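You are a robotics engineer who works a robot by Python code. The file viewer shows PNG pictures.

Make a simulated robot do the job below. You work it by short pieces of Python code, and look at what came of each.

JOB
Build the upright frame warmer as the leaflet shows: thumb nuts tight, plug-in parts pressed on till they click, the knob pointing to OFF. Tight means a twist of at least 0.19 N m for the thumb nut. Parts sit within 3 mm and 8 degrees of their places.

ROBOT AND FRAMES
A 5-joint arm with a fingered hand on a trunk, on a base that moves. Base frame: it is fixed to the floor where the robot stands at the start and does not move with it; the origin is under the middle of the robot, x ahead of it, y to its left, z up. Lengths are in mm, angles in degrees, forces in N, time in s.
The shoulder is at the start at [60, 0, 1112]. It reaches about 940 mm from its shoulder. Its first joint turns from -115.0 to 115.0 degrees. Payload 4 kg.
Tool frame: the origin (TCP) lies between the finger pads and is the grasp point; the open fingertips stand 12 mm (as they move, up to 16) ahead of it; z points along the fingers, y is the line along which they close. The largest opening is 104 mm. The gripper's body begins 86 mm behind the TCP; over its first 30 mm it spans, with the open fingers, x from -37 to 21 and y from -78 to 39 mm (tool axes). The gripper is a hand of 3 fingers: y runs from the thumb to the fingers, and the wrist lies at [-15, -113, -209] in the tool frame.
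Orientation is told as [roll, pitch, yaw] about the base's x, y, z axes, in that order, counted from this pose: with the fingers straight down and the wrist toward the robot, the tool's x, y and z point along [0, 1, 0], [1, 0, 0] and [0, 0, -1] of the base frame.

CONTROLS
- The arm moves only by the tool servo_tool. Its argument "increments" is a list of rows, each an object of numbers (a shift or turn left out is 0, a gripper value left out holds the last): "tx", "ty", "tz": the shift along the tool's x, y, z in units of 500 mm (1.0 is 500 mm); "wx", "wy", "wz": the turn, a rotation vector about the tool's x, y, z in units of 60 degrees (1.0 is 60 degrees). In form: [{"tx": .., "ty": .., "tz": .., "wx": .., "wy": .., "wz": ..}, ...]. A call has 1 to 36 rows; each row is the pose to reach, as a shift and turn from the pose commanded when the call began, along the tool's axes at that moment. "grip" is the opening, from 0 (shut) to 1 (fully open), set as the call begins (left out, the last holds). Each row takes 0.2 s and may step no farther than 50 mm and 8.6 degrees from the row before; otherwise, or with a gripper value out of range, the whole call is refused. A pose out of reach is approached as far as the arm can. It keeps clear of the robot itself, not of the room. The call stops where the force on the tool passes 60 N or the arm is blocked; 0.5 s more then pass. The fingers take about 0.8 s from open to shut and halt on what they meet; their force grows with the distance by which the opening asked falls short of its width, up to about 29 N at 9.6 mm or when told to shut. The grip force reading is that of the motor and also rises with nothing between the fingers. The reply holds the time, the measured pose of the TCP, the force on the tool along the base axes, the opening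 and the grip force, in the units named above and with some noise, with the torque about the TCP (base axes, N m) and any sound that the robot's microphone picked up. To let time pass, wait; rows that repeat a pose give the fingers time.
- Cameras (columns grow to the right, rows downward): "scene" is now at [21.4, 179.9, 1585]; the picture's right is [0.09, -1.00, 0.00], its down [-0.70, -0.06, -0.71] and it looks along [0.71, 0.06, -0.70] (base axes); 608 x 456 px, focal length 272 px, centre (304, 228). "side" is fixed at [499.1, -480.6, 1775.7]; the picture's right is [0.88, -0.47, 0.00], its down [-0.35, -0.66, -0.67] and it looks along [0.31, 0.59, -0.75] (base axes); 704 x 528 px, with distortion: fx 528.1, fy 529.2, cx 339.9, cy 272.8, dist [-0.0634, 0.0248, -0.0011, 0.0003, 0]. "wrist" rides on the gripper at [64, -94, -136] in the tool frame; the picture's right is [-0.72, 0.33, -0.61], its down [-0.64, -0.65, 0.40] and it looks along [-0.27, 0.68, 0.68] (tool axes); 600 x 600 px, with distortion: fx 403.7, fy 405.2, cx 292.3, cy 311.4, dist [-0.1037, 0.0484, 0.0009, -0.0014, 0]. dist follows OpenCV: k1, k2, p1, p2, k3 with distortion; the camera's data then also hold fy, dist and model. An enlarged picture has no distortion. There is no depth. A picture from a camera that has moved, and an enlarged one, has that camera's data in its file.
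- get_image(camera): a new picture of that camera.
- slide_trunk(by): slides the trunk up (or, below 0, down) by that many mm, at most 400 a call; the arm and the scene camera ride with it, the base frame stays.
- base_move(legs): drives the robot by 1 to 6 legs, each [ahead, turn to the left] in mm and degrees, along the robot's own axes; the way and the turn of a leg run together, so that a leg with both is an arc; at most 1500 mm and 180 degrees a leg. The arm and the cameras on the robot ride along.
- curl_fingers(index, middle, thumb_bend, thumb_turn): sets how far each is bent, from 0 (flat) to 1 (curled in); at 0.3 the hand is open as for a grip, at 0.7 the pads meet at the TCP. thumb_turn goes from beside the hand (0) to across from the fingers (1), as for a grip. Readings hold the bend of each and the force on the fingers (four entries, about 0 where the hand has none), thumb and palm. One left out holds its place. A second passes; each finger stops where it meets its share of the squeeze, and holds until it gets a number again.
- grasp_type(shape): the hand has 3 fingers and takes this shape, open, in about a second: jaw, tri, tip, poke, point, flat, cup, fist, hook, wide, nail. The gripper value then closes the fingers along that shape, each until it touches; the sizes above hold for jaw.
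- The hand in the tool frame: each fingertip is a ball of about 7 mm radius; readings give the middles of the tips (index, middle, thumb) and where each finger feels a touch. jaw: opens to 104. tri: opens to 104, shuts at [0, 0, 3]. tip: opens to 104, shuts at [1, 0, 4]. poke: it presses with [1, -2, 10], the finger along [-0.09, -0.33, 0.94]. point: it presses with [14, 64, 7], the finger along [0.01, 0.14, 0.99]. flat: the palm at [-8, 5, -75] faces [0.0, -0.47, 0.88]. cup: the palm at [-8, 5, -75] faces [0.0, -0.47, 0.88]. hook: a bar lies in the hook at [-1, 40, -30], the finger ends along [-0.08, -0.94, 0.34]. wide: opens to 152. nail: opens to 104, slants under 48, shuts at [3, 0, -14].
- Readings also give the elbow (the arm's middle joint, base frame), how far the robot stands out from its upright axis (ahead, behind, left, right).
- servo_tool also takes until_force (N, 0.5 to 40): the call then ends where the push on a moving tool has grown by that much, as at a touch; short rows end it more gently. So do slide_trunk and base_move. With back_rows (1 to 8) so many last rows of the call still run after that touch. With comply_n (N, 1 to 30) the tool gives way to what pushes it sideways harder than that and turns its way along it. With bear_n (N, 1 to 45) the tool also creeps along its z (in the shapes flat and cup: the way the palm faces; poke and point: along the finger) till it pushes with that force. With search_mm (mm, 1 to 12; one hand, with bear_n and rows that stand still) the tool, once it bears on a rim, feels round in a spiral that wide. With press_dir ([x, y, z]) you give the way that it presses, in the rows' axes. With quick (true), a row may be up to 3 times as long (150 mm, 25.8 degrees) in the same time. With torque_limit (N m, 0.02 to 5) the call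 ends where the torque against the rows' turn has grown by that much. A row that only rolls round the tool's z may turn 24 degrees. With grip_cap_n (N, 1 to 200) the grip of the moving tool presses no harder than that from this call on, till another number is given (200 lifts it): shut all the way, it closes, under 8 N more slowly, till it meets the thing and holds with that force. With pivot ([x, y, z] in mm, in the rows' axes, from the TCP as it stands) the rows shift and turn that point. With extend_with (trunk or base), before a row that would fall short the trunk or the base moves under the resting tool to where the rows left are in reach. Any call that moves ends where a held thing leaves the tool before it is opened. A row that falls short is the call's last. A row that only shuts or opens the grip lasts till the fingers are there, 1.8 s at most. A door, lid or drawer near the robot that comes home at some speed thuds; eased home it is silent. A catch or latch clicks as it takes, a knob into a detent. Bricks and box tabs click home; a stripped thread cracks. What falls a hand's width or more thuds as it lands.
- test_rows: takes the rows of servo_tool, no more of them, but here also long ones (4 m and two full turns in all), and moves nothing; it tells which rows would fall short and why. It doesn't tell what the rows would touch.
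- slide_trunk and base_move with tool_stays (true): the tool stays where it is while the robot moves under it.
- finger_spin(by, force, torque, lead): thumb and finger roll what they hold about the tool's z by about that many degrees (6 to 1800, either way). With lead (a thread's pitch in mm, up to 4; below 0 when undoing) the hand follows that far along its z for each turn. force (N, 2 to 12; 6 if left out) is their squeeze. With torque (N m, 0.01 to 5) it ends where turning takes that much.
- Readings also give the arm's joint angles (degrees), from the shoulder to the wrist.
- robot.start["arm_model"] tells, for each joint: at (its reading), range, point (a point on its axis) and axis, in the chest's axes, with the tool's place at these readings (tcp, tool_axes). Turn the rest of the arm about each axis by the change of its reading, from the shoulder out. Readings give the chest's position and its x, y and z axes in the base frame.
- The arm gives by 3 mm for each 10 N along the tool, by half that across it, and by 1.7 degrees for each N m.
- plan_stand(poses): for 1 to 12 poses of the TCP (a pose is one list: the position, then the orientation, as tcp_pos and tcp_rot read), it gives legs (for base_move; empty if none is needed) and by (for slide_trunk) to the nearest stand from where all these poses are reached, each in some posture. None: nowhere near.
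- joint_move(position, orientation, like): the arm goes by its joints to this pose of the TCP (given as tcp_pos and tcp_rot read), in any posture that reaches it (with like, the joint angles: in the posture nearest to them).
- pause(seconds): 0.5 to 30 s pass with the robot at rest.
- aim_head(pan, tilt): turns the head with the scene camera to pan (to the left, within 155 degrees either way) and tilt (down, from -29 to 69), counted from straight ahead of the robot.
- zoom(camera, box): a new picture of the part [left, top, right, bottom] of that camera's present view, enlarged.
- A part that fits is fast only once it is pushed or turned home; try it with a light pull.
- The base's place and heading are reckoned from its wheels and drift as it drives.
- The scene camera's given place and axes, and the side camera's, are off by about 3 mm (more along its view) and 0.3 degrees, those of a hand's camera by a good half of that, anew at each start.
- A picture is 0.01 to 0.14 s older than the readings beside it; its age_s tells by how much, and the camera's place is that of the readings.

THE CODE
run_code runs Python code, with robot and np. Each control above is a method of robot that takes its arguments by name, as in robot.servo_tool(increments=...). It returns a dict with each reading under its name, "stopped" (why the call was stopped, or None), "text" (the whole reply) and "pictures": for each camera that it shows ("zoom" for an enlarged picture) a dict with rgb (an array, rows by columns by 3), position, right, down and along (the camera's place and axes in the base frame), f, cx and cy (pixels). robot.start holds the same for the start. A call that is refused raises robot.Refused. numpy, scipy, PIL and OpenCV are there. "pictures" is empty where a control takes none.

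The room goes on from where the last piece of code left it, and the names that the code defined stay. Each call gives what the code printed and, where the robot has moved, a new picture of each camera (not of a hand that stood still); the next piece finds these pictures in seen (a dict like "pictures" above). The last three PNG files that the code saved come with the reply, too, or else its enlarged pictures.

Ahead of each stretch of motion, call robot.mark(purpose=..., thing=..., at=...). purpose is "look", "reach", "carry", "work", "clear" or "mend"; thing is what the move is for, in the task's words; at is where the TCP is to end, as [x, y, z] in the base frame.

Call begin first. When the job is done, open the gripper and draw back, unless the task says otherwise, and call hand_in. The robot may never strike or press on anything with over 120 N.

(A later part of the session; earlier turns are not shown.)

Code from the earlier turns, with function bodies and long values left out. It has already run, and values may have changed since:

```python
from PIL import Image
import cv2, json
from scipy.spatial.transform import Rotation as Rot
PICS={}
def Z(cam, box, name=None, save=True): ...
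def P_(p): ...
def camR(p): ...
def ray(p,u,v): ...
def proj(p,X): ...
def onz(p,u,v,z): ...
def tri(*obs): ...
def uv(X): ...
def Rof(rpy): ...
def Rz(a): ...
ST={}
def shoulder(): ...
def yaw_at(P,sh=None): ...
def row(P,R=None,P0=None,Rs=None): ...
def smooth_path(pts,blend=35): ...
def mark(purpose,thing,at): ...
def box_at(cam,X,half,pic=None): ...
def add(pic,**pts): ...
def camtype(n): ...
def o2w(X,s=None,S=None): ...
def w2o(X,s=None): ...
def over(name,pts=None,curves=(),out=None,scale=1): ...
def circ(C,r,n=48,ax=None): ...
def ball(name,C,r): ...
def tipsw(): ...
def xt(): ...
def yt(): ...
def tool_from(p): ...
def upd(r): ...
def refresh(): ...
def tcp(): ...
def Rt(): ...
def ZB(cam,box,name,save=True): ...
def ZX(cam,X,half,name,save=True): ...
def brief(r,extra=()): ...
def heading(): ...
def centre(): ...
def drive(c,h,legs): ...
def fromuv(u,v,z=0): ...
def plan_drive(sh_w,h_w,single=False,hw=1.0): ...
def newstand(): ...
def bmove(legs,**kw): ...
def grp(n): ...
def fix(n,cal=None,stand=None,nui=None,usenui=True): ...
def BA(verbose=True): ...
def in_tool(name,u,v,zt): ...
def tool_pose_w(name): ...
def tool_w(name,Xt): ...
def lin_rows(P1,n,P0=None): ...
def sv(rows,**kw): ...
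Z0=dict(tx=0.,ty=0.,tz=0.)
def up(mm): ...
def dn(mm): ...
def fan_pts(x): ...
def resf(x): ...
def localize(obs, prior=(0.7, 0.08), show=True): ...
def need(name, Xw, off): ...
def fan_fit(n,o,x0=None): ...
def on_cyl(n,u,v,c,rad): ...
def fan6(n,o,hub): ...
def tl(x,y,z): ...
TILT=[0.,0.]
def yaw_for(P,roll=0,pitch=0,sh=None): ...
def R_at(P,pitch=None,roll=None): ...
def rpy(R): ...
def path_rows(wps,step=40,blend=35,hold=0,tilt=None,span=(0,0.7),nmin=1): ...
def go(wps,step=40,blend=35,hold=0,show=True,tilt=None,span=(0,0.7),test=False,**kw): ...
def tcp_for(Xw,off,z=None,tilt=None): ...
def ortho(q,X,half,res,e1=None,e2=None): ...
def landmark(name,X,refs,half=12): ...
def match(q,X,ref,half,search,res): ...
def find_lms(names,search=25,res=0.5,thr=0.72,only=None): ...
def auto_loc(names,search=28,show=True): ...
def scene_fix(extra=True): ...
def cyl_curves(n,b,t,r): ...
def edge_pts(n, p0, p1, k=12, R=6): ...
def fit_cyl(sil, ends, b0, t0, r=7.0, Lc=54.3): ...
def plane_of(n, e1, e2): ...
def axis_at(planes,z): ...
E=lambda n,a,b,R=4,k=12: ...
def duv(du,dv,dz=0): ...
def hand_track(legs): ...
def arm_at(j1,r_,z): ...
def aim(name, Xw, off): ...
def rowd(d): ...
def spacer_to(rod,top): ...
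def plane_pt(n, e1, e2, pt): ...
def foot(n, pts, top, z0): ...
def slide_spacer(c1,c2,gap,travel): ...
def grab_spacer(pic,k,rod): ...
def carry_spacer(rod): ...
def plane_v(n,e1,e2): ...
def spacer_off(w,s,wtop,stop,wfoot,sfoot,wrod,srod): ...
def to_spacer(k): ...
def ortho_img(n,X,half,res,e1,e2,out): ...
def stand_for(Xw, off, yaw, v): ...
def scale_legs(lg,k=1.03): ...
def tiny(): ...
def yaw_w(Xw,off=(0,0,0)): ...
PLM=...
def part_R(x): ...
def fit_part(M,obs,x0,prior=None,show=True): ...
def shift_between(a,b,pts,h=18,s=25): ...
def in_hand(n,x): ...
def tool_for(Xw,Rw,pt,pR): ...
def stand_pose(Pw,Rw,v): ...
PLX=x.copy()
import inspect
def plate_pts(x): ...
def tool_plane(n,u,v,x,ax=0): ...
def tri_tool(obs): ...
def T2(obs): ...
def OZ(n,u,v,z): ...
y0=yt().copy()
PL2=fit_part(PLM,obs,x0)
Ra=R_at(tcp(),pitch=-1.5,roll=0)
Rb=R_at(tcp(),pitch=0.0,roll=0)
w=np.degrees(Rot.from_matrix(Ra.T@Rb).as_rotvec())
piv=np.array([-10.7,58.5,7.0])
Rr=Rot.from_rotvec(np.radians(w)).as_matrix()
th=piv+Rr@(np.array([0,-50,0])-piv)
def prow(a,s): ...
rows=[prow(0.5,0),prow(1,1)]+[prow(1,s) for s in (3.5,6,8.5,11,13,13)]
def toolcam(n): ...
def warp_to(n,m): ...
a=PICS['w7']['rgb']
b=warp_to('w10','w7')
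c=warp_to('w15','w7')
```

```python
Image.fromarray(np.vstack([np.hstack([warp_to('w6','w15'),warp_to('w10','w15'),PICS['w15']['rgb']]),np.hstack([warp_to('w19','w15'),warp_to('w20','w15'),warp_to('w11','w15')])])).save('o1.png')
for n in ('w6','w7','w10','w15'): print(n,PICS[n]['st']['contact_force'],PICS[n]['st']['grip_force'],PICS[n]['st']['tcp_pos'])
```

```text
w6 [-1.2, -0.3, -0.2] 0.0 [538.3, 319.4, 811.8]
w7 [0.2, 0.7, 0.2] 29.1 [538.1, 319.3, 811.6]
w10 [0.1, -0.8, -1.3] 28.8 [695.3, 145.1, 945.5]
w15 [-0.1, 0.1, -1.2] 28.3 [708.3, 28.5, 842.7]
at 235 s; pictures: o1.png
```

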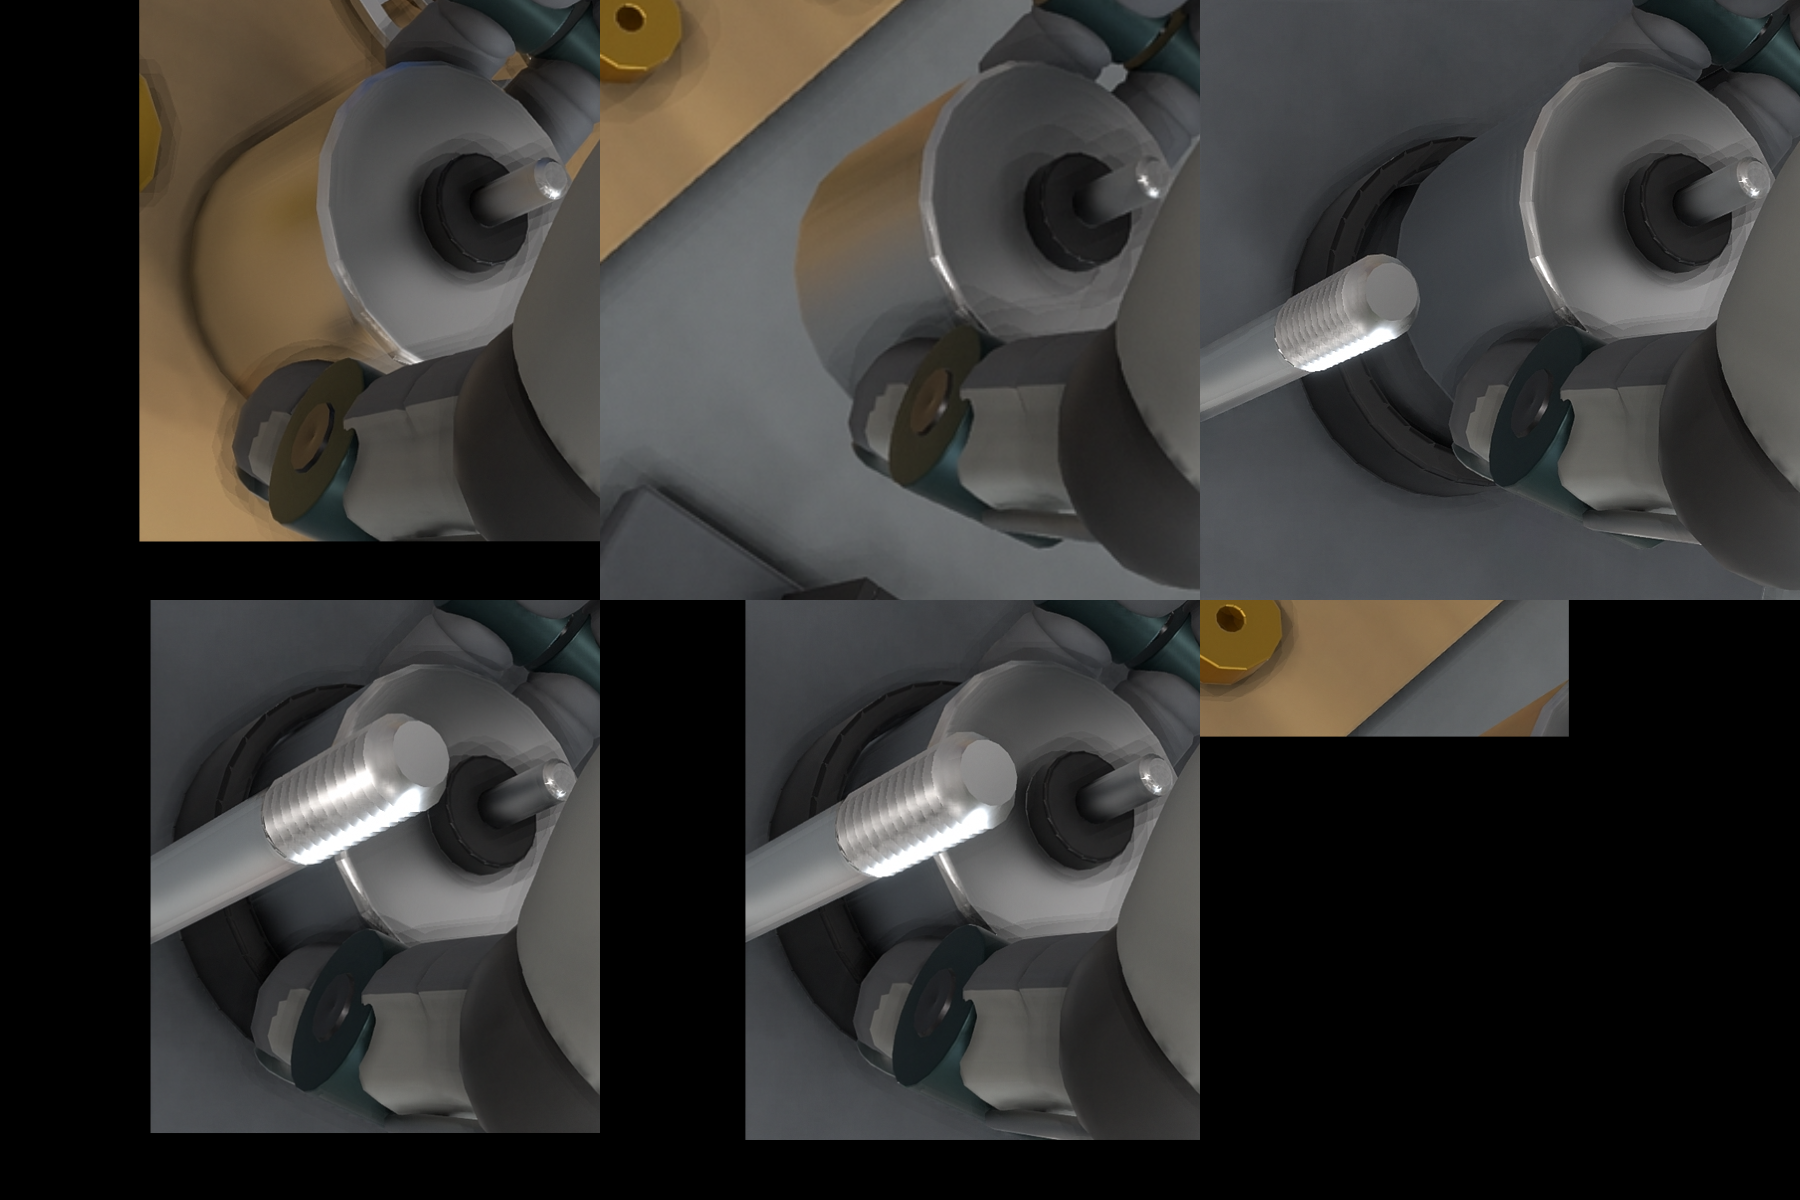

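```python
obsw=[('w92','cFL',90,304),('w92','hFL',147,295),('w92','wFL',250,302),('w92','cBL',307,45),('w92','hBL',315,77),('w92','hFR',422,497),('w92','L3',262,250),('w92','L2',302,191),('w92','L1',334,140),('w92','wBL',347,149)]
PL3=fit_part(PLM,obsw,PLX); print(in_hand('w92',PL3))
R=part_R(PL3)
for u in (-135,-95,-55): print('peg in plate',((fromuv(u,700.2,786)-PL3[:3])@R).round(1))
Xs=PL3[:3]+R@np.array([-9,-43.5,0]); 
Pn=tcp_for(Xs,[2.0,-1.0,0],tilt=[0,0]); Pn[2]=782; print(Pn, uv(o2w(Pn)))
```

```text
part uv [-102.63  757.32  788.14] tilt(back up, right down) [-0.15 -0.02] bearing 38.74 px [ 0.8 -0.9  1.5 -0.  -0.   0.6  0.3 -0.1  0.5  0.3  0.3  1.  -1.2  1.3 -1.7 -0.4 -0.8 -0.  -0.2 -2.6]
(array([-5.01,  8.52, 19.34]), array([[-1.  , -0.03, -0.  ],
       [-0.03,  1.  ,  0.03],
       [ 0.  ,  0.03, -1.  ]]))
peg in plate [-32.4 -57.1  -2.3]
peg in plate [  7.6 -57.1  -2.3]
peg in plate [ 47.6 -57.1  -2.3]
[500.62 521.29 782.  ] [-109.64  714.88  782.  ]
at 235 s; pictures: none, as the robot has not moved
```

```python
Xs=PL3[:3]+R@np.array([-10,-43.5,0])
Pn=tcp_for(Xs,[2.3,-4.3,0],tilt=[0,0]); Pn[2]=782; print(uv(o2w(Pn)))
mark('reach','plate',Pn)
P0=tcp()
go([P0+[0,0,12],np.r_[(P0[:2]+Pn[:2])/2,826]],step=10,blend=6,tilt=[0,0],grip=0.66)
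r=upd(robot.grasp_type(shape='nail'))
go([Pn+[0,0,32],Pn+[0,0,20]],step=7,blend=8,hold=3,grip=0.28)
ZB('wrist',[70,270,400,600],'w93')
print(in_hand('w93',PL3)[0])
over('w93',plate_pts(PL3)+[fromuv(-152.4,659.3,806.5),fromuv(-114,659.3,806.5)],out='o1')
```

```text
[-110.45  718.19  782.  ]
t=236.4 P=[514.98 530.13 825.82] (read [515.3, 530.7, 825.3]) rot=[-0.1, -0.1, 39.5] F=[-0.4, 0.5, 0.3] T=[0.02, 0.02, -0.02] w=96.3 g=0.1 ff=[0.1, 0.0, 0.0, 0.0, 0.1, 0.0] tips=[[6.6, 56.7, 2.4], [-10.7, 58.3, 3.5], [0.4, -57.0, 2.4]] stopped=None
   err [-0.54 -1.81 -0.18]
t=239.9 P=[502.46 523.22 801.74] (read [501.8, 524.1, 801.4]) rot=[0.2, 0.0, 39.6] F=[0.0, -0.2, 0.2] T=[0.02, 0.0, -0.01] w=29.6 g=0.1 ff=[0.0, 0.0, 0.1, 0.1, 0.0, 0.1] tips=[[3.4, 22.0, -14.2], [-9.3, -3.9, -46.6], [2.3, -21.7, -14.2]] stopped=None
   >> mean force: [-0.35, 0.04, -0.08]
   err [-0.28 -0.73 -0.26]
[-8.58 39.61 13.47]
at 240 s; pictures: scene, wrist, side, w93.png, o1.png
```

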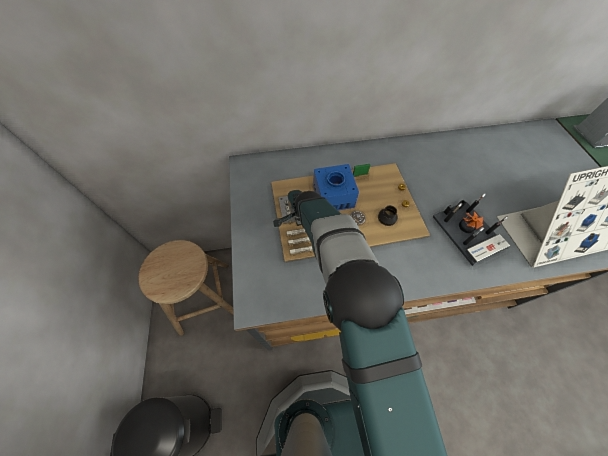

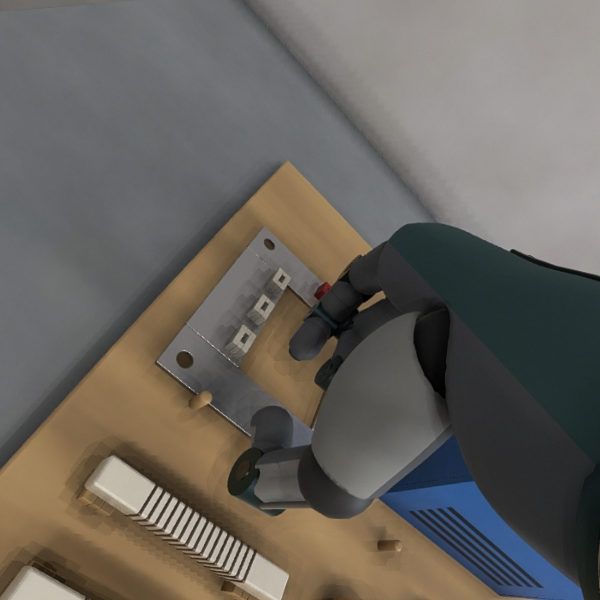

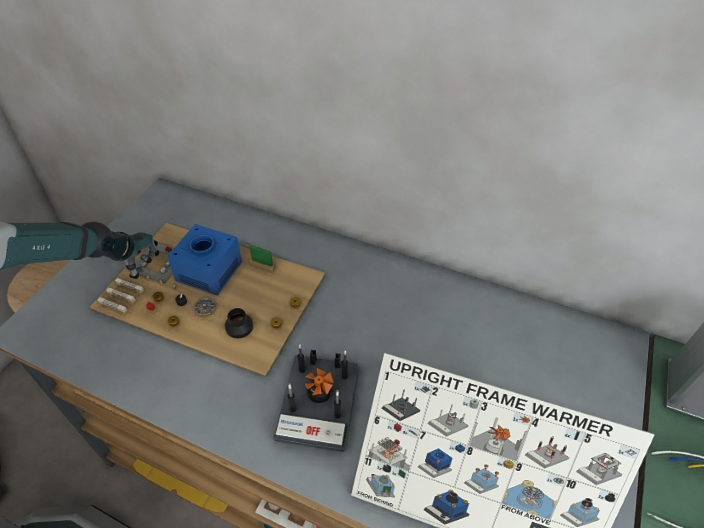

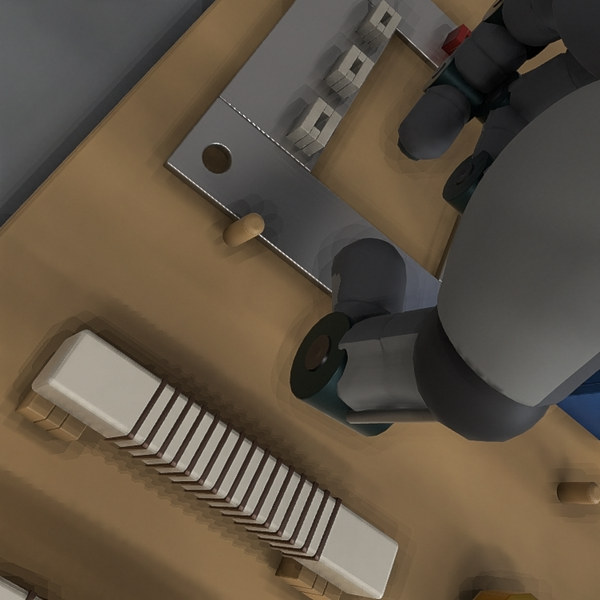

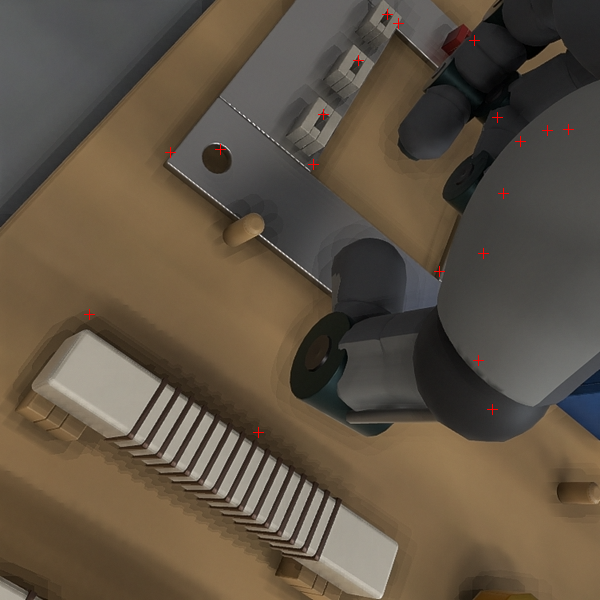

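```python
obsw=[('w93','cFL',166,162),('w93','hFL',217,158),('w93','wFL',311,170),('w93','L3',320,121),('w93','L2',356,66),('w93','L1',384,18),('w93','wBL',396,30)]
x=fit_part(PLM,obsw,PL3,prior=[10,10,10,0.3,0.3,1]); pt,pR=in_hand('w93',x); print(pt)
e=pt+pR@np.array([-10,-55,0]); print('front edge in tool',e)
d=xt()*(e[0]-2.3)+yt()*(e[1]+15.0); d[2]=0; print(d)
assert np.linalg.norm(d)<5
r=sv([rowd(d*0.7+[0,0,-3]),rowd(d+[0,0,-7])]+[rowd(d+[0,0,-z]) for z in (11,14,16.5,19,21,23)],until_force=2.5)
ZB('wrist',[70,270,400,600],'w94')
```

```text
part uv [-102.11  755.58  787.59] tilt(back up, right down) [-0.17 -0.14] bearing 39.05 px [ 0.1 -0.6  0.3 -0.3 -0.7  1.6  0.9  0.1 -0.8  0.   0.5  1.  -0.3 -2. ]
[-9.06 37.85 14.03]
front edge in tool [  2.25 -16.89  14.07]
[-1.43 -1.24  0.  ]
t=242.2 P=[502.66 524.02 781.52] (read [501.4, 524.1, 781.4]) rot=[0.2, 0.0, 39.6] F=[-0.1, -0.1, 1.9] T=[0.03, 0.02, -0.01] w=29.7 g=0.1 ff=[1.4, 0.0, 0.0, 0.0, 0.0, 0.0] tips=[[3.4, 22.0, -14.2], [-9.3, -3.9, -46.6], [1.6, -24.1, -14.6]] stopped=stopped in row 8: the force on the tool changed by as much as was asked; the commanded pose now lies on the row's line, as far along as the tool got
   >> touch: [[6.1, 18.2, -7.0], -, -]
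   >> stopped in row 8: the force on the tool changed by as much as was asked; the commanded pose now lies on the row's line, as far along as the tool got
at 242 s; pictures: scene, wrist, side, w94.png
```

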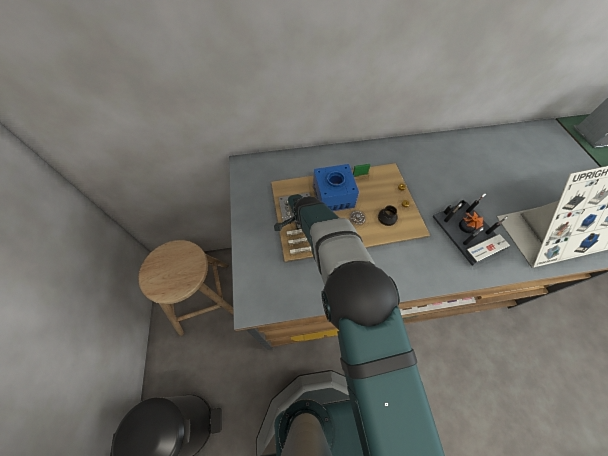

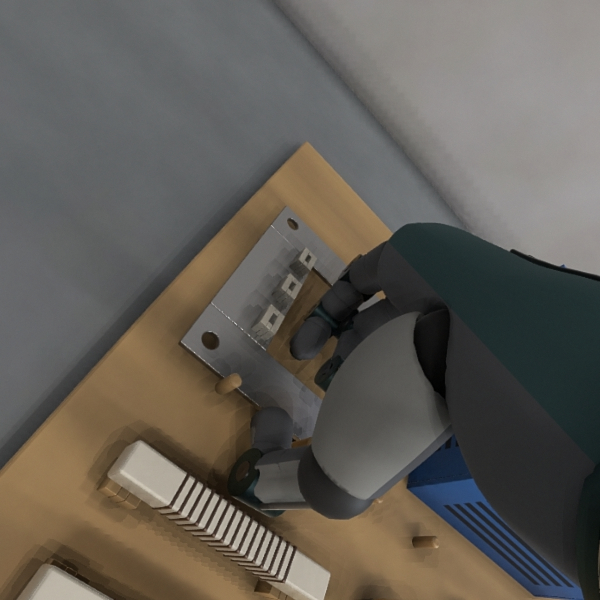

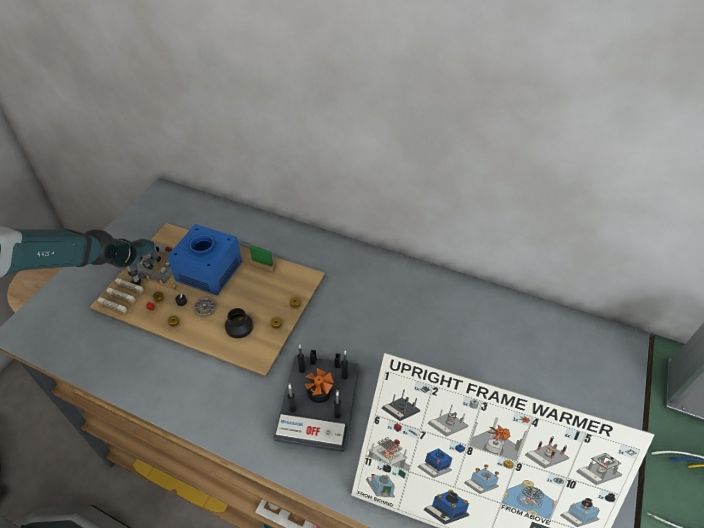

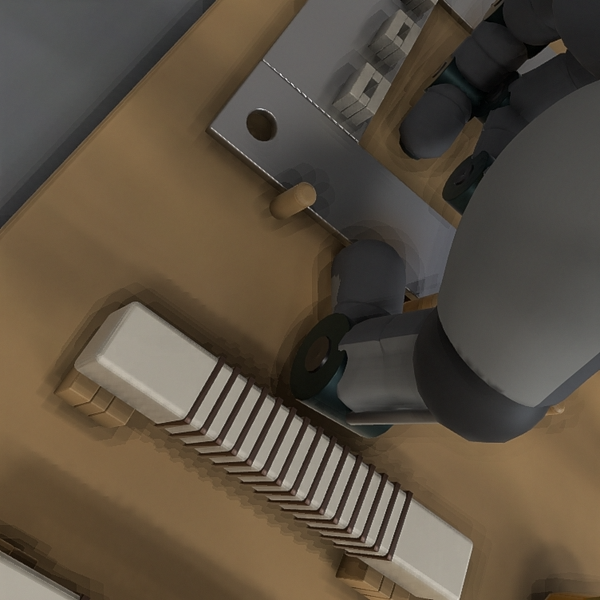

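```python
r=sv([Z0]*6,grip=0,grip_cap_n=10,bear_n=3)
ZB('wrist',[70,270,400,600],'w95',False)
assert 13<r['gripper_width']<21 and r['finger forces'][4]>5
P0=tcp(); y0=yt().copy(); y0[2]=0
Pe=P0-y0*14+[0,0,11.3]
mark('carry','plate',Pe)
go([P0+y0*0.5+[0,0,16.5],P0-y0*14+[0,0,16.5],Pe],step=4,blend=3,tilt=[0,6.5],span=(0,0.45),hold=1)
ZB('wrist',[100,240,400,540],'w96'); ZX('side',o2w(tcp())+y0*20,58.7,'s96')
```

```text
t=244.5 P=[502.1  523.44 781.1 ] (read [501.2, 523.8, 783.1]) rot=[0.2, 0.0, 39.6] F=[-1.2, -0.7, 3.2] T=[-0.03, 0.04, 0.03] w=16.3 g=10.1 ff=[11.0, 0.0, 0.0, 0.0, 12.3, 0.0] tips=[[2.3, 14.9, -12.9], [-8.9, -3.2, -59.1], [3.0, -19.0, -13.8]] stopped=None
   >> mean force: [-1.23, -0.92, 4.0]
   >> touch: [[-0.5, 10.0, -8.5], -, [-0.9, -13.0, -6.9]]
t=246.8 P=[490.12 515.58 795.16] (read [492.3, 515.9, 794.8]) rot=[0.2, 6.4, 39.6] F=[0.2, 0.7, 0.9] T=[0.03, 0.02, -0.02] w=15.5 g=9.9 ff=[12.5, 0.1, 0.1, 0.0, 10.8, 0.1] tips=[[2.3, 14.9, -12.9], [-8.7, -2.6, -58.9], [1.7, -17.3, -14.8]] stopped=None
   >> touch: [[-1.1, 10.3, -7.4], -, [-2.8, -13.2, -6.0]]
   err [-1.21  1.08  2.75]
at 247 s; pictures: scene, wrist, side, w96.png, s96.png
```

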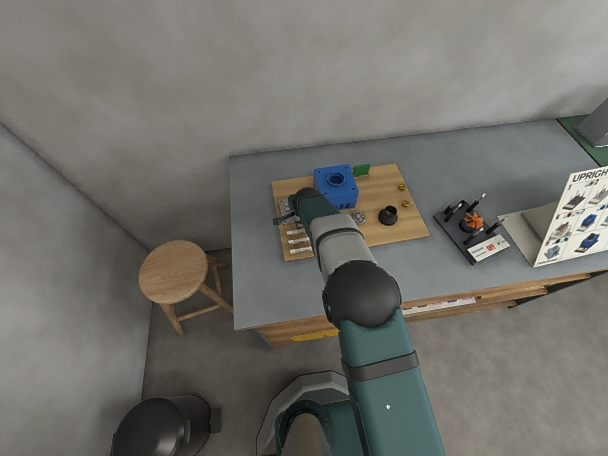

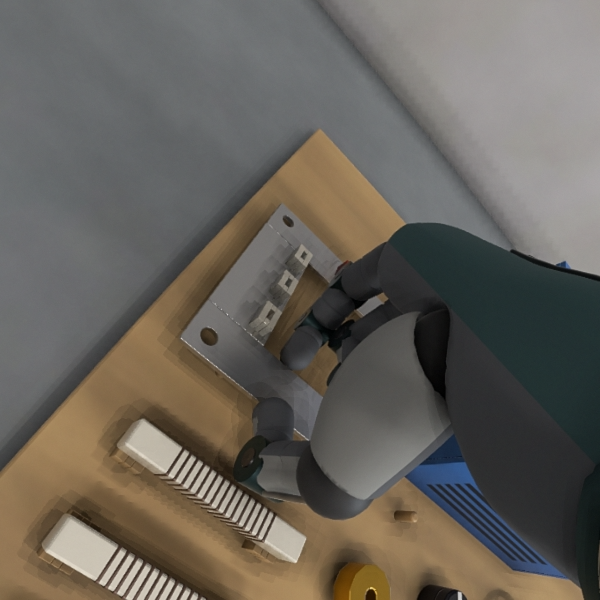

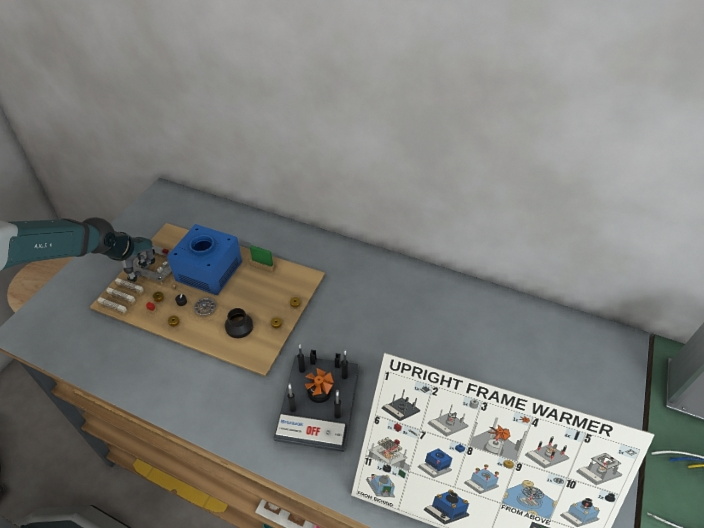

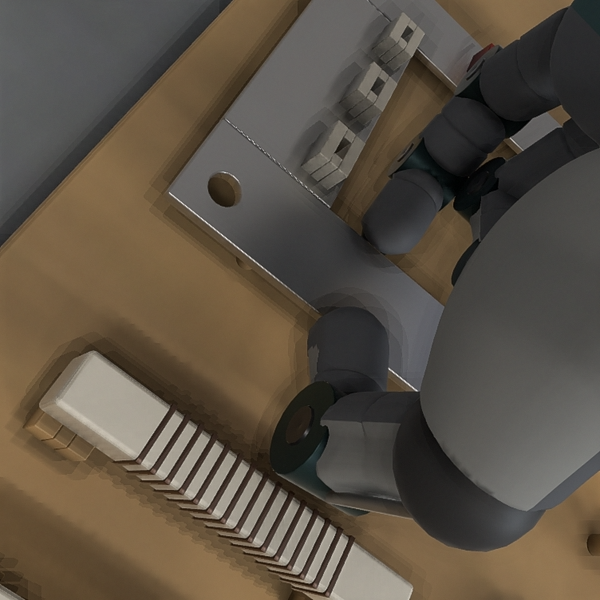

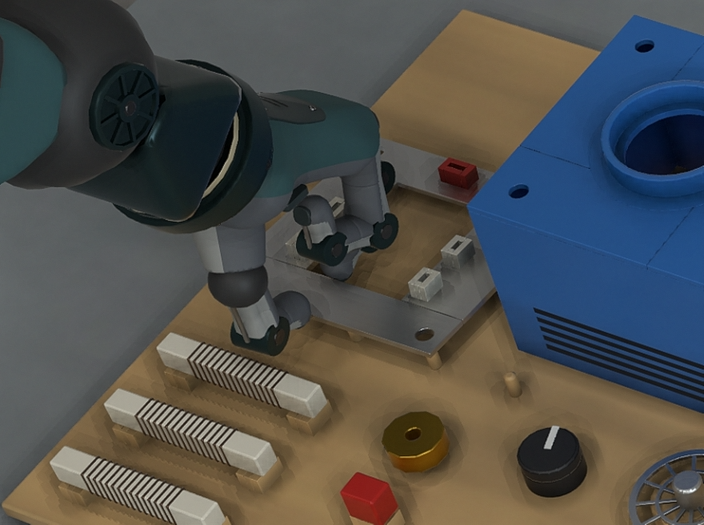

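```python
obsw=[('w96','cFL',169,193),('w96','hFL',224,189),('w96','wFL',330,209),('w96','L3',343,147),('w96','L2',378,86),('w96','L1',409,33),('w96','wBL',418,48)]
x0=PL2.copy(); x0[3]=-6.8; x0[4]=0
PL4=fit_part(PLM,obsw,x0,prior=[10,10,10,0.3,0.3,1]); pt,pR=in_hand('w96',PL4); e=pt+pR@np.array([0,-43.5,0]); print('strip centre in tool',e)
P0=tcp(); Pg=P0+xt()*(e[0]+2.0)+y0*(e[1]*0.99+0.6); Pg[2]=803.5
mark('reach','plate',Pg)
r=sv([Z0],grip=0.235)
go([P0+[0,0,14]+y0*1,np.r_[Pg[:2],829]],step=12,blend=8)
r=upd(robot.grasp_type(shape='jaw'))
go([Pg+[0,0,15]],step=3,hold=3,grip=0.33)
ZB('wrist',[100,240,400,540],'w97'); ZX('side',o2w(tcp())+y0*20,58.7,'s97')
```

```text
part uv [-105.13  745.14  796.17] tilt(back up, right down) [-6.65 -0.02] bearing 40.02 px [-2.1 -1.2  1.2  0.2  0.9 -0.6  0.3  1.3  0.3  0.4 -1.1  1.1 -0.1 -1. ]
strip centre in tool [-7.4  -2.05 -5.85]
t=247.8 P=[491.34 515.82 791.3 ] (read [490.9, 516.4, 792.5]) rot=[-0.1, 6.6, 39.7] F=[0.3, 0.5, 1.1] T=[-0.03, 0.04, 0.0] w=25.3 g=0.0 ff=[0.1, 0.2, 0.1, 0.0, 0.6, 0.0] tips=[[2.6, 19.7, -13.3], [-8.8, -2.3, -57.4], [2.9, -21.2, -13.8]] stopped=None
   >> mean force: [0.41, 0.41, 1.72]
   >> touch: [-, -, [0.7, -49.3, -12.0]]
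t=249.2 P=[492.45 507.92 830.8 ] (read [491.4, 508.1, 829.6]) rot=[0.1, 6.5, 39.2] F=[0.1, 0.5, 0.0] T=[0.02, 0.01, -0.01] w=25.1 g=0.1 ff=[0.0, 0.0, 0.0, 0.1, 0.0, 0.1] tips=[[2.5, 19.7, -14.3], [-9.2, -4.3, -47.1], [2.4, -20.2, -15.5]] stopped=None
   err [-0.02 -2.59  1.8 ]
t=252.2 P=[492.29 511.36 817.33] (read [491.6, 511.6, 817.2]) rot=[0.1, 6.5, 39.2] F=[-0.6, -0.5, 0.7] T=[0.0, 0.0, -0.02] w=33.9 g=0.0 ff=[0.0, 0.0, 0.0, 0.0, 0.0, 0.1] tips=[[6.1, 24.0, 4.1], [-11.4, 24.4, 4.4], [0.0, -24.4, 3.0]] stopped=None
   >> mean force: [-0.22, -0.11, 0.08]
   err [-0.18  0.85 -1.17]
at 252 s; pictures: scene, wrist, side, w97.png, s97.png
```

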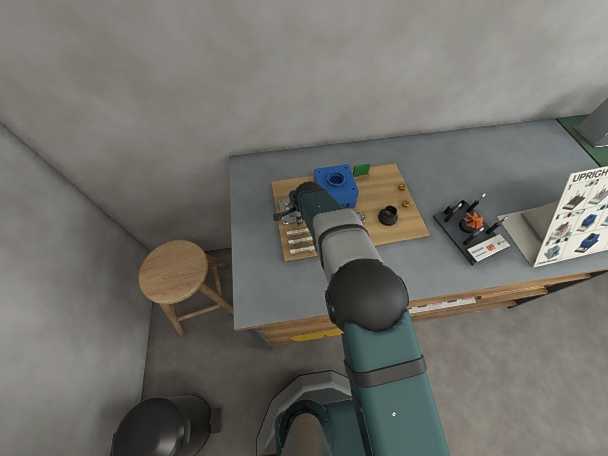

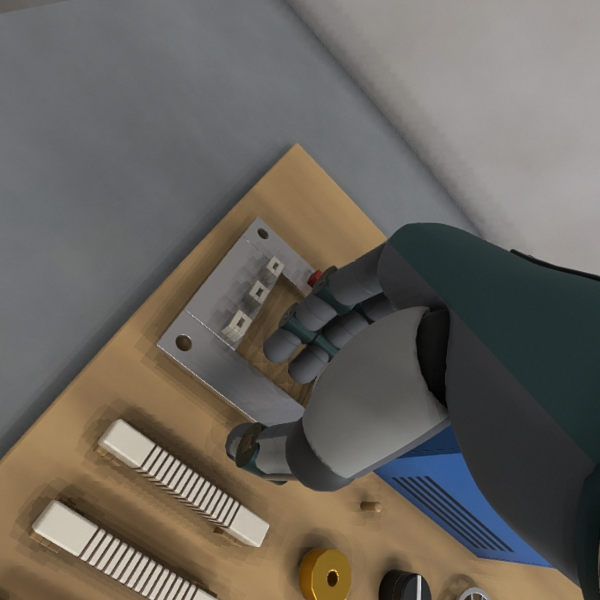

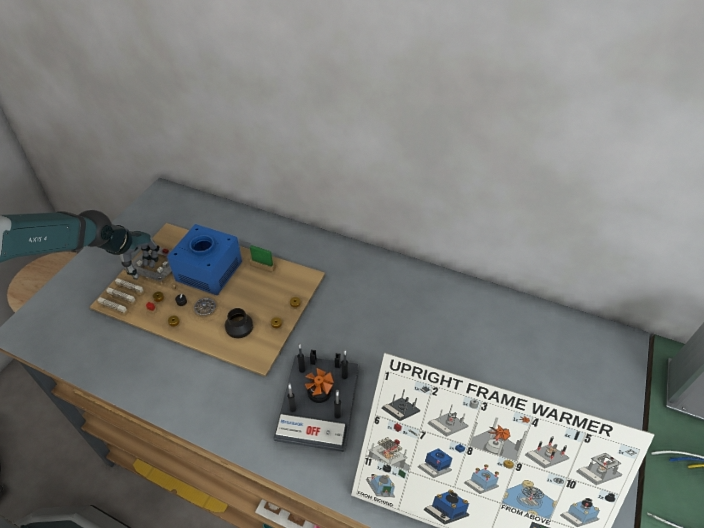

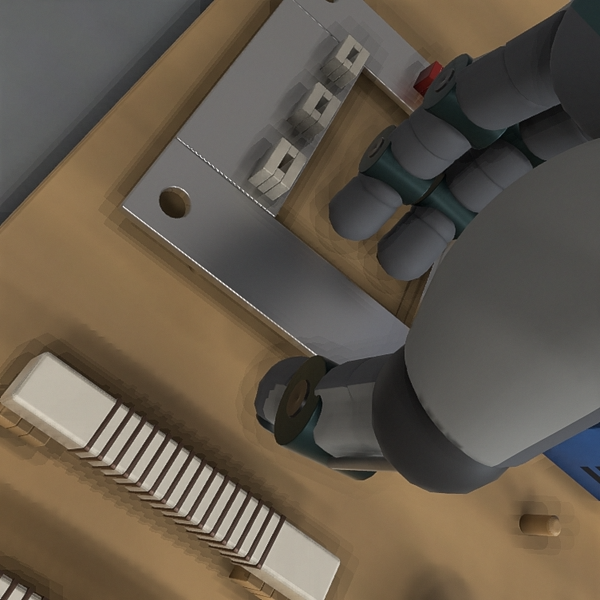

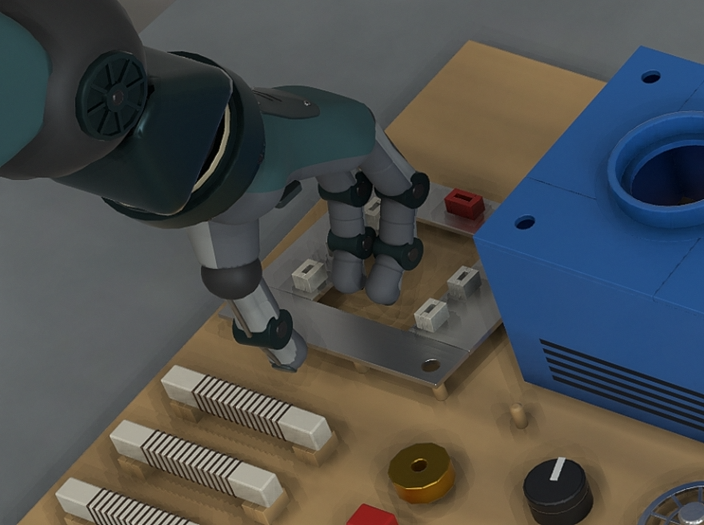

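```python
obsw=[('w97','cFL',123,206),('w97','hFL',175,202),('w97','wFL',276,217),('w97','L3',287,163),('w97','L2',323,100),('w97','L1',353,50),('w97','wBL',363,64)]
PL5=fit_part(PLM,obsw,PL4,prior=[10,10,10,0.3,0.3,1]); pt,pR=in_hand('w97',PL5); e=pt+pR@np.array([0,-43.5,0]); print('strip centre in tool',e)
ew=Rt()@(e-np.array([-2.0,-0.5,2.0])); print('shift',ew)
d=np.r_[ew[:2],0]; assert np.linalg.norm(d)<7
r=sv([rowd(d*0.7+[0,0,-1.5]),rowd(d+[0,0,-4])]+[rowd(d+[0,0,-z]) for z in (7,10,12,14,16,18)],until_force=2.5)
ZB('wrist',[100,240,400,540],'w98')
```

```text
part uv [-104.55  746.6   796.37] tilt(back up, right down) [-6.72  0.12] bearing 40.74 px [-1.6  0.2  1.2  0.   0.7 -0.6 -0.1 -1.5 -0.9  2.5 -0.6  1.8  1.6 -1.8]
strip centre in tool [-3.94  2.89 15.63]
shift [  2.64  -0.33 -13.93]
t=254.5 P=[495.32 509.98 802.36] (read [493.9, 510.8, 803.0]) rot=[0.1, 6.4, 39.2] F=[0.2, 0.2, 1.2] T=[0.04, -0.01, -0.01] w=33.9 g=0.1 ff=[1.2, 0.0, 0.1, 0.1, 0.1, 0.1] tips=[[6.1, 24.0, 4.1], [-10.7, 24.6, 4.2], [0.0, -24.4, 3.0]] stopped=stopped in row 8: the force on the tool changed by as much as was asked; the commanded pose now lies on the row's line, as far along as the tool got
   >> touch: [[10.5, 25.4, 12.1], -, -]
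   >> stopped in row 8: the force on the tool changed by as much as was asked; the commanded pose now lies on the row's line, as far along as the tool got
at 254 s; pictures: scene, wrist, side, w98.png
```

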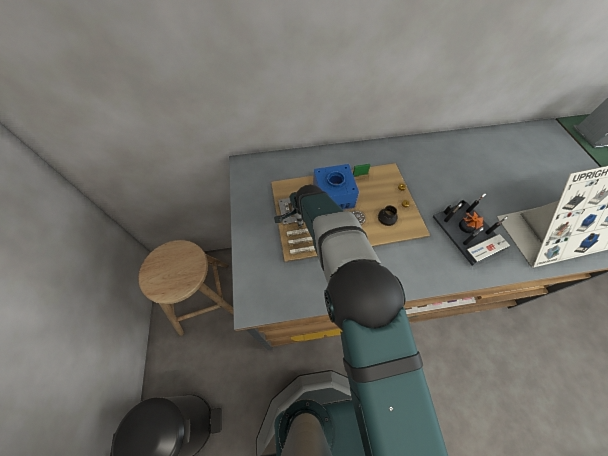

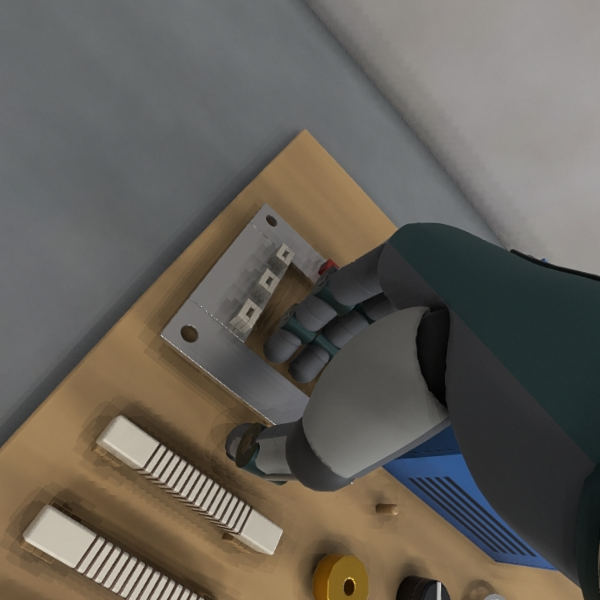

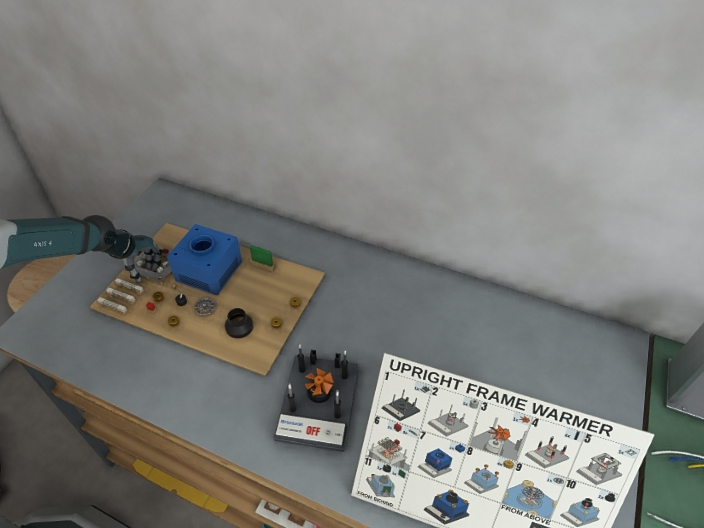

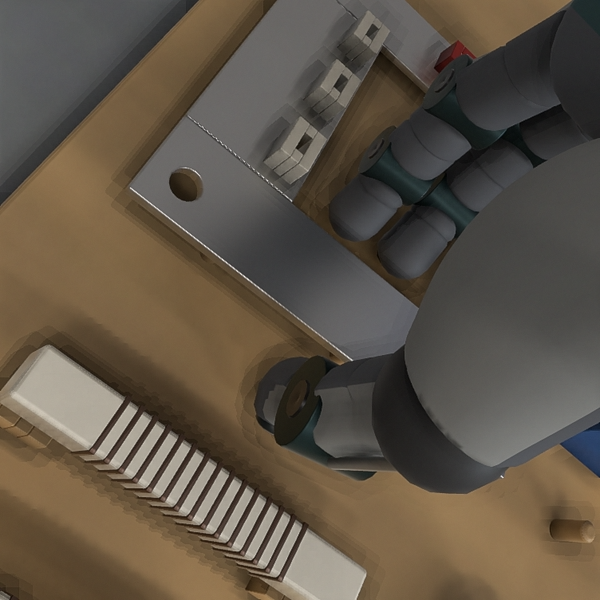

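```python
r=sv([Z0,Z0],grip=0.1,grip_cap_n=20)
ZB('wrist',[100,240,400,540],'w99',False)
ff=r['finger forces']
if ff[0]>3 and ff[1]>3 and ff[4]>10 and 14<r['gripper_width']<24:
    P0=tcp(); mark('carry','plate',P0+[0,0,120])
    go([P0+[0,0,12]],step=2.5,tilt=[0,0],span=(0.1,1),hold=2)
ZB('wrist',[100,240,400,540],'w100'); ZX('side',o2w(tcp())+y0*20,58.7,'s100')
```

```text
t=255.8 P=[494.91 509.36 801.88] (read [494.2, 511.1, 800.6]) rot=[0.0, 6.5, 39.2] F=[0.2, -0.1, 0.4] T=[0.03, -0.06, -0.03] w=11.3 g=11.6 ff=[6.1, 0.0, 0.1, 0.0, 5.0, 0.1] tips=[[6.1, 9.0, 2.2], [-10.3, 7.9, 0.7], [1.7, -2.0, -1.6]] stopped=None
   >> mean force: [0.02, 0.06, 0.36]
   >> touch: [[7.1, 15.2, -15.4], -, [0.7, -7.7, -20.7]]
at 256 s; pictures: scene, wrist, side, w100.png, s100.png
```

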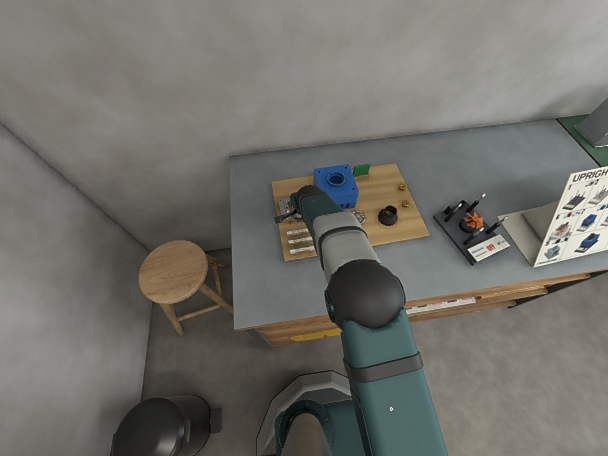

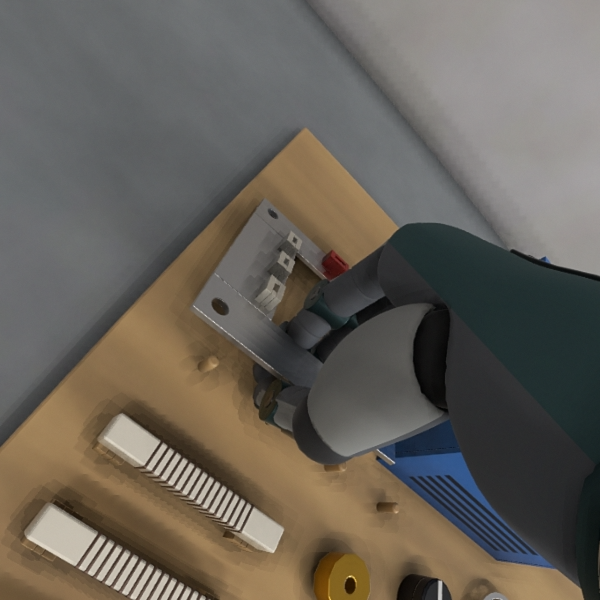

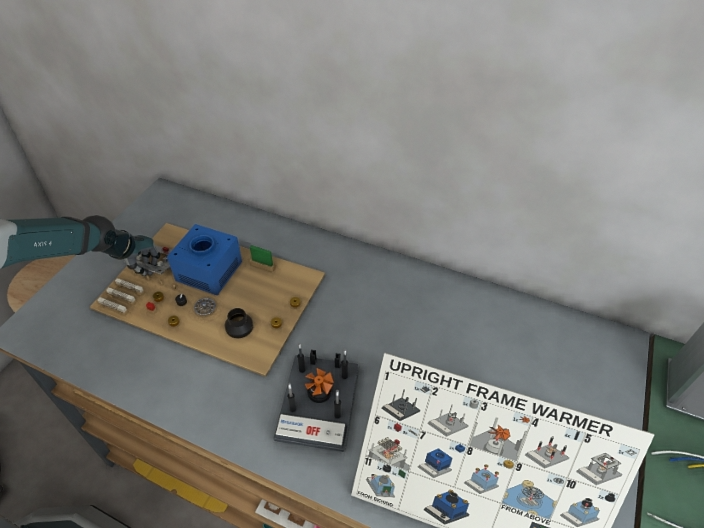

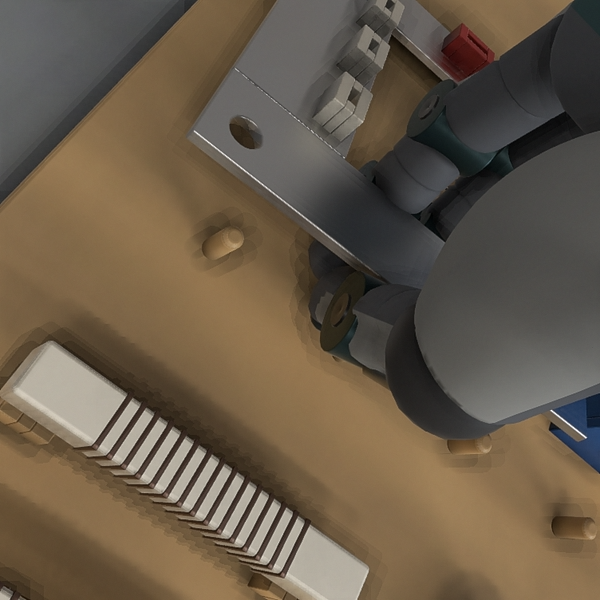

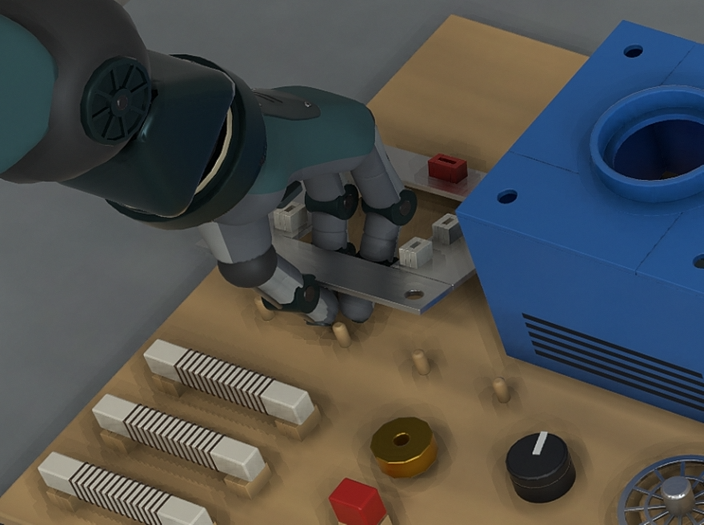

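```python
obsw=[('w98','cFL',131,189),('w98','hFL',186,184),('w98','wFL',292,201),('w98','L3',304,142),('w98','L2',340,81),('w98','L1',372,31),('w98','wBL',381,48)]
xa=fit_part(PLM,obsw,PL5,prior=[10,10,10,0.3,0.3,1]); pt,pR=in_hand('w98',xa)
for q in ((0,-55,0),(0,-32,0)): print('before',pt+pR@np.array(q))
obs=[('w100','cFL',192,131),('w100','hFL',246,132),('w100','wFL',344,157),('w100','L3',353,95),('w100','L2',373,43),('w100','L1',391,3),('w100','wBL',395,33),('w100','F',476,42),('w100','cFR',587,437),('s100','hFR',414,294),('s100','cFR',420,312),('s100','F',447,162),('s100','R3',416,246),('s100','R2',448,223)]
x0=xa.copy(); x0[3]=-19; x0[2]+=10
xb=fit_part(PLM,obs[:9],x0); pt,pR=in_hand('w100',xb)
for q in ((0,-55,0),(0,-32,0),(0,55,-2)): print('after',pt+pR@np.array(q), uv(xb[:3]+part_R(xb)@np.array(q)))
xc=fit_part(PLM,obs,x0)
print('balls before: idx',tool_plane('w98',362,207,6.1),'mid',tool_plane('w98',410,247,-11),'thumb',tool_plane('w98',292,393,0))
print(ST['text'])
p=PICS['s100']; Image.fromarray(p['rgb']).crop((220,170,440,350)).resize((880,720),Image.BICUBIC).save('o2.png')
```

```text
part uv [-103.29  746.94  793.6 ] tilt(back up, right down) [-6.75  0.09] bearing 40.42 px [-1.3 -1.7  1.6  0.1  0.8  0.3 -0.2  1.2 -0.3  1.7 -1.8  0.4  0.8 -4.4]
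before [ -2.04 -11.14   3.56]
before [-1.89 11.86  3.71]
part uv [-104.18  751.22  805.6 ] tilt(back up, right down) [-17.84   0.11] bearing 41.87 px [ -0.6  -1.7  -0.2  -0.1   1.6   1.1   0.3   0.9   0.2   2.2  -1.5   0.4  -0.3 -10.2   0.9   0.2  -0.1  -0.5]
after [ -2.36  -6.43 -19.97] [-101.27  698.95  822.45]
after [ -1.65  16.1  -15.42] [-102.48  720.81  815.4 ]
after [  1.05 100.94   3.78] [-107.05  802.88  786.85]
part uv [-104.98  748.75  807.61] tilt(back up, right down) [-18.42   1.3 ] bearing 41.84 px [ -2.1  -3.2  -0.9  -0.9   1.5   2.3   1.1   0.8   0.4   1.5  -1.8  -0.5  -1.6 -10.6  -0.3   1.4   0.1   8.    1.4   1.    1.1  -1.2   0.6  -2.3   0.6  -1.
   1.2  -1.7]
balls before: idx [ 6.1  23.62  3.38] mid [-11.    24.66   4.38] thumb [  0.   -24.     7.86]
time: 255.8
tcp_pos: [494.2, 511.1, 800.6]
tcp_rot: [0.0, 6.5, 39.2]
contact_force: [0.2, -0.1, 0.4]
mean force: [0.02, 0.06, 0.36]
ft_torque: [0.03, -0.06, -0.03]
gripper_width: 11.3
grip_force: 11.6
shape: jaw
bend: [0.7, 0.71, 0.67, 1.0]
finger forces: [6.1, 0.0, 0.1, 0.0, 5.0, 0.1]
fingertips: [[6.1, 9.0, 2.2], [-10.3, 7.9, 0.7], [1.7, -2.0, -1.6]]
touch: [[7.1, 15.2, -15.4], -, [0.7, -7.7, -20.7]]
joint angles: [-93.9, 66.3, 0.0, 62.1, 0.0, 21.1, 0.2]
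elbow: [202.5, 251.1, 1213.3]
joints allow a turn about the tool's z of: [0.0, 0.0]
trunk travel left (down, up): [-625.0, 365.0]
robot x, y, heading: [-85.4, 94.6, -54.7]
stands out: [286.0, 286.0, 769.0, 326.0]
chest position: [-85.2, 94.5, 1111.2]
chest axes: [[0.5785, -0.8157, 0.0], [0.8157, 0.5785, -0.0004], [0.0003, 0.0002, 1.0]]
head pan, tilt: [82.1, 60.0]
at 256 s; pictures: o2.png
```

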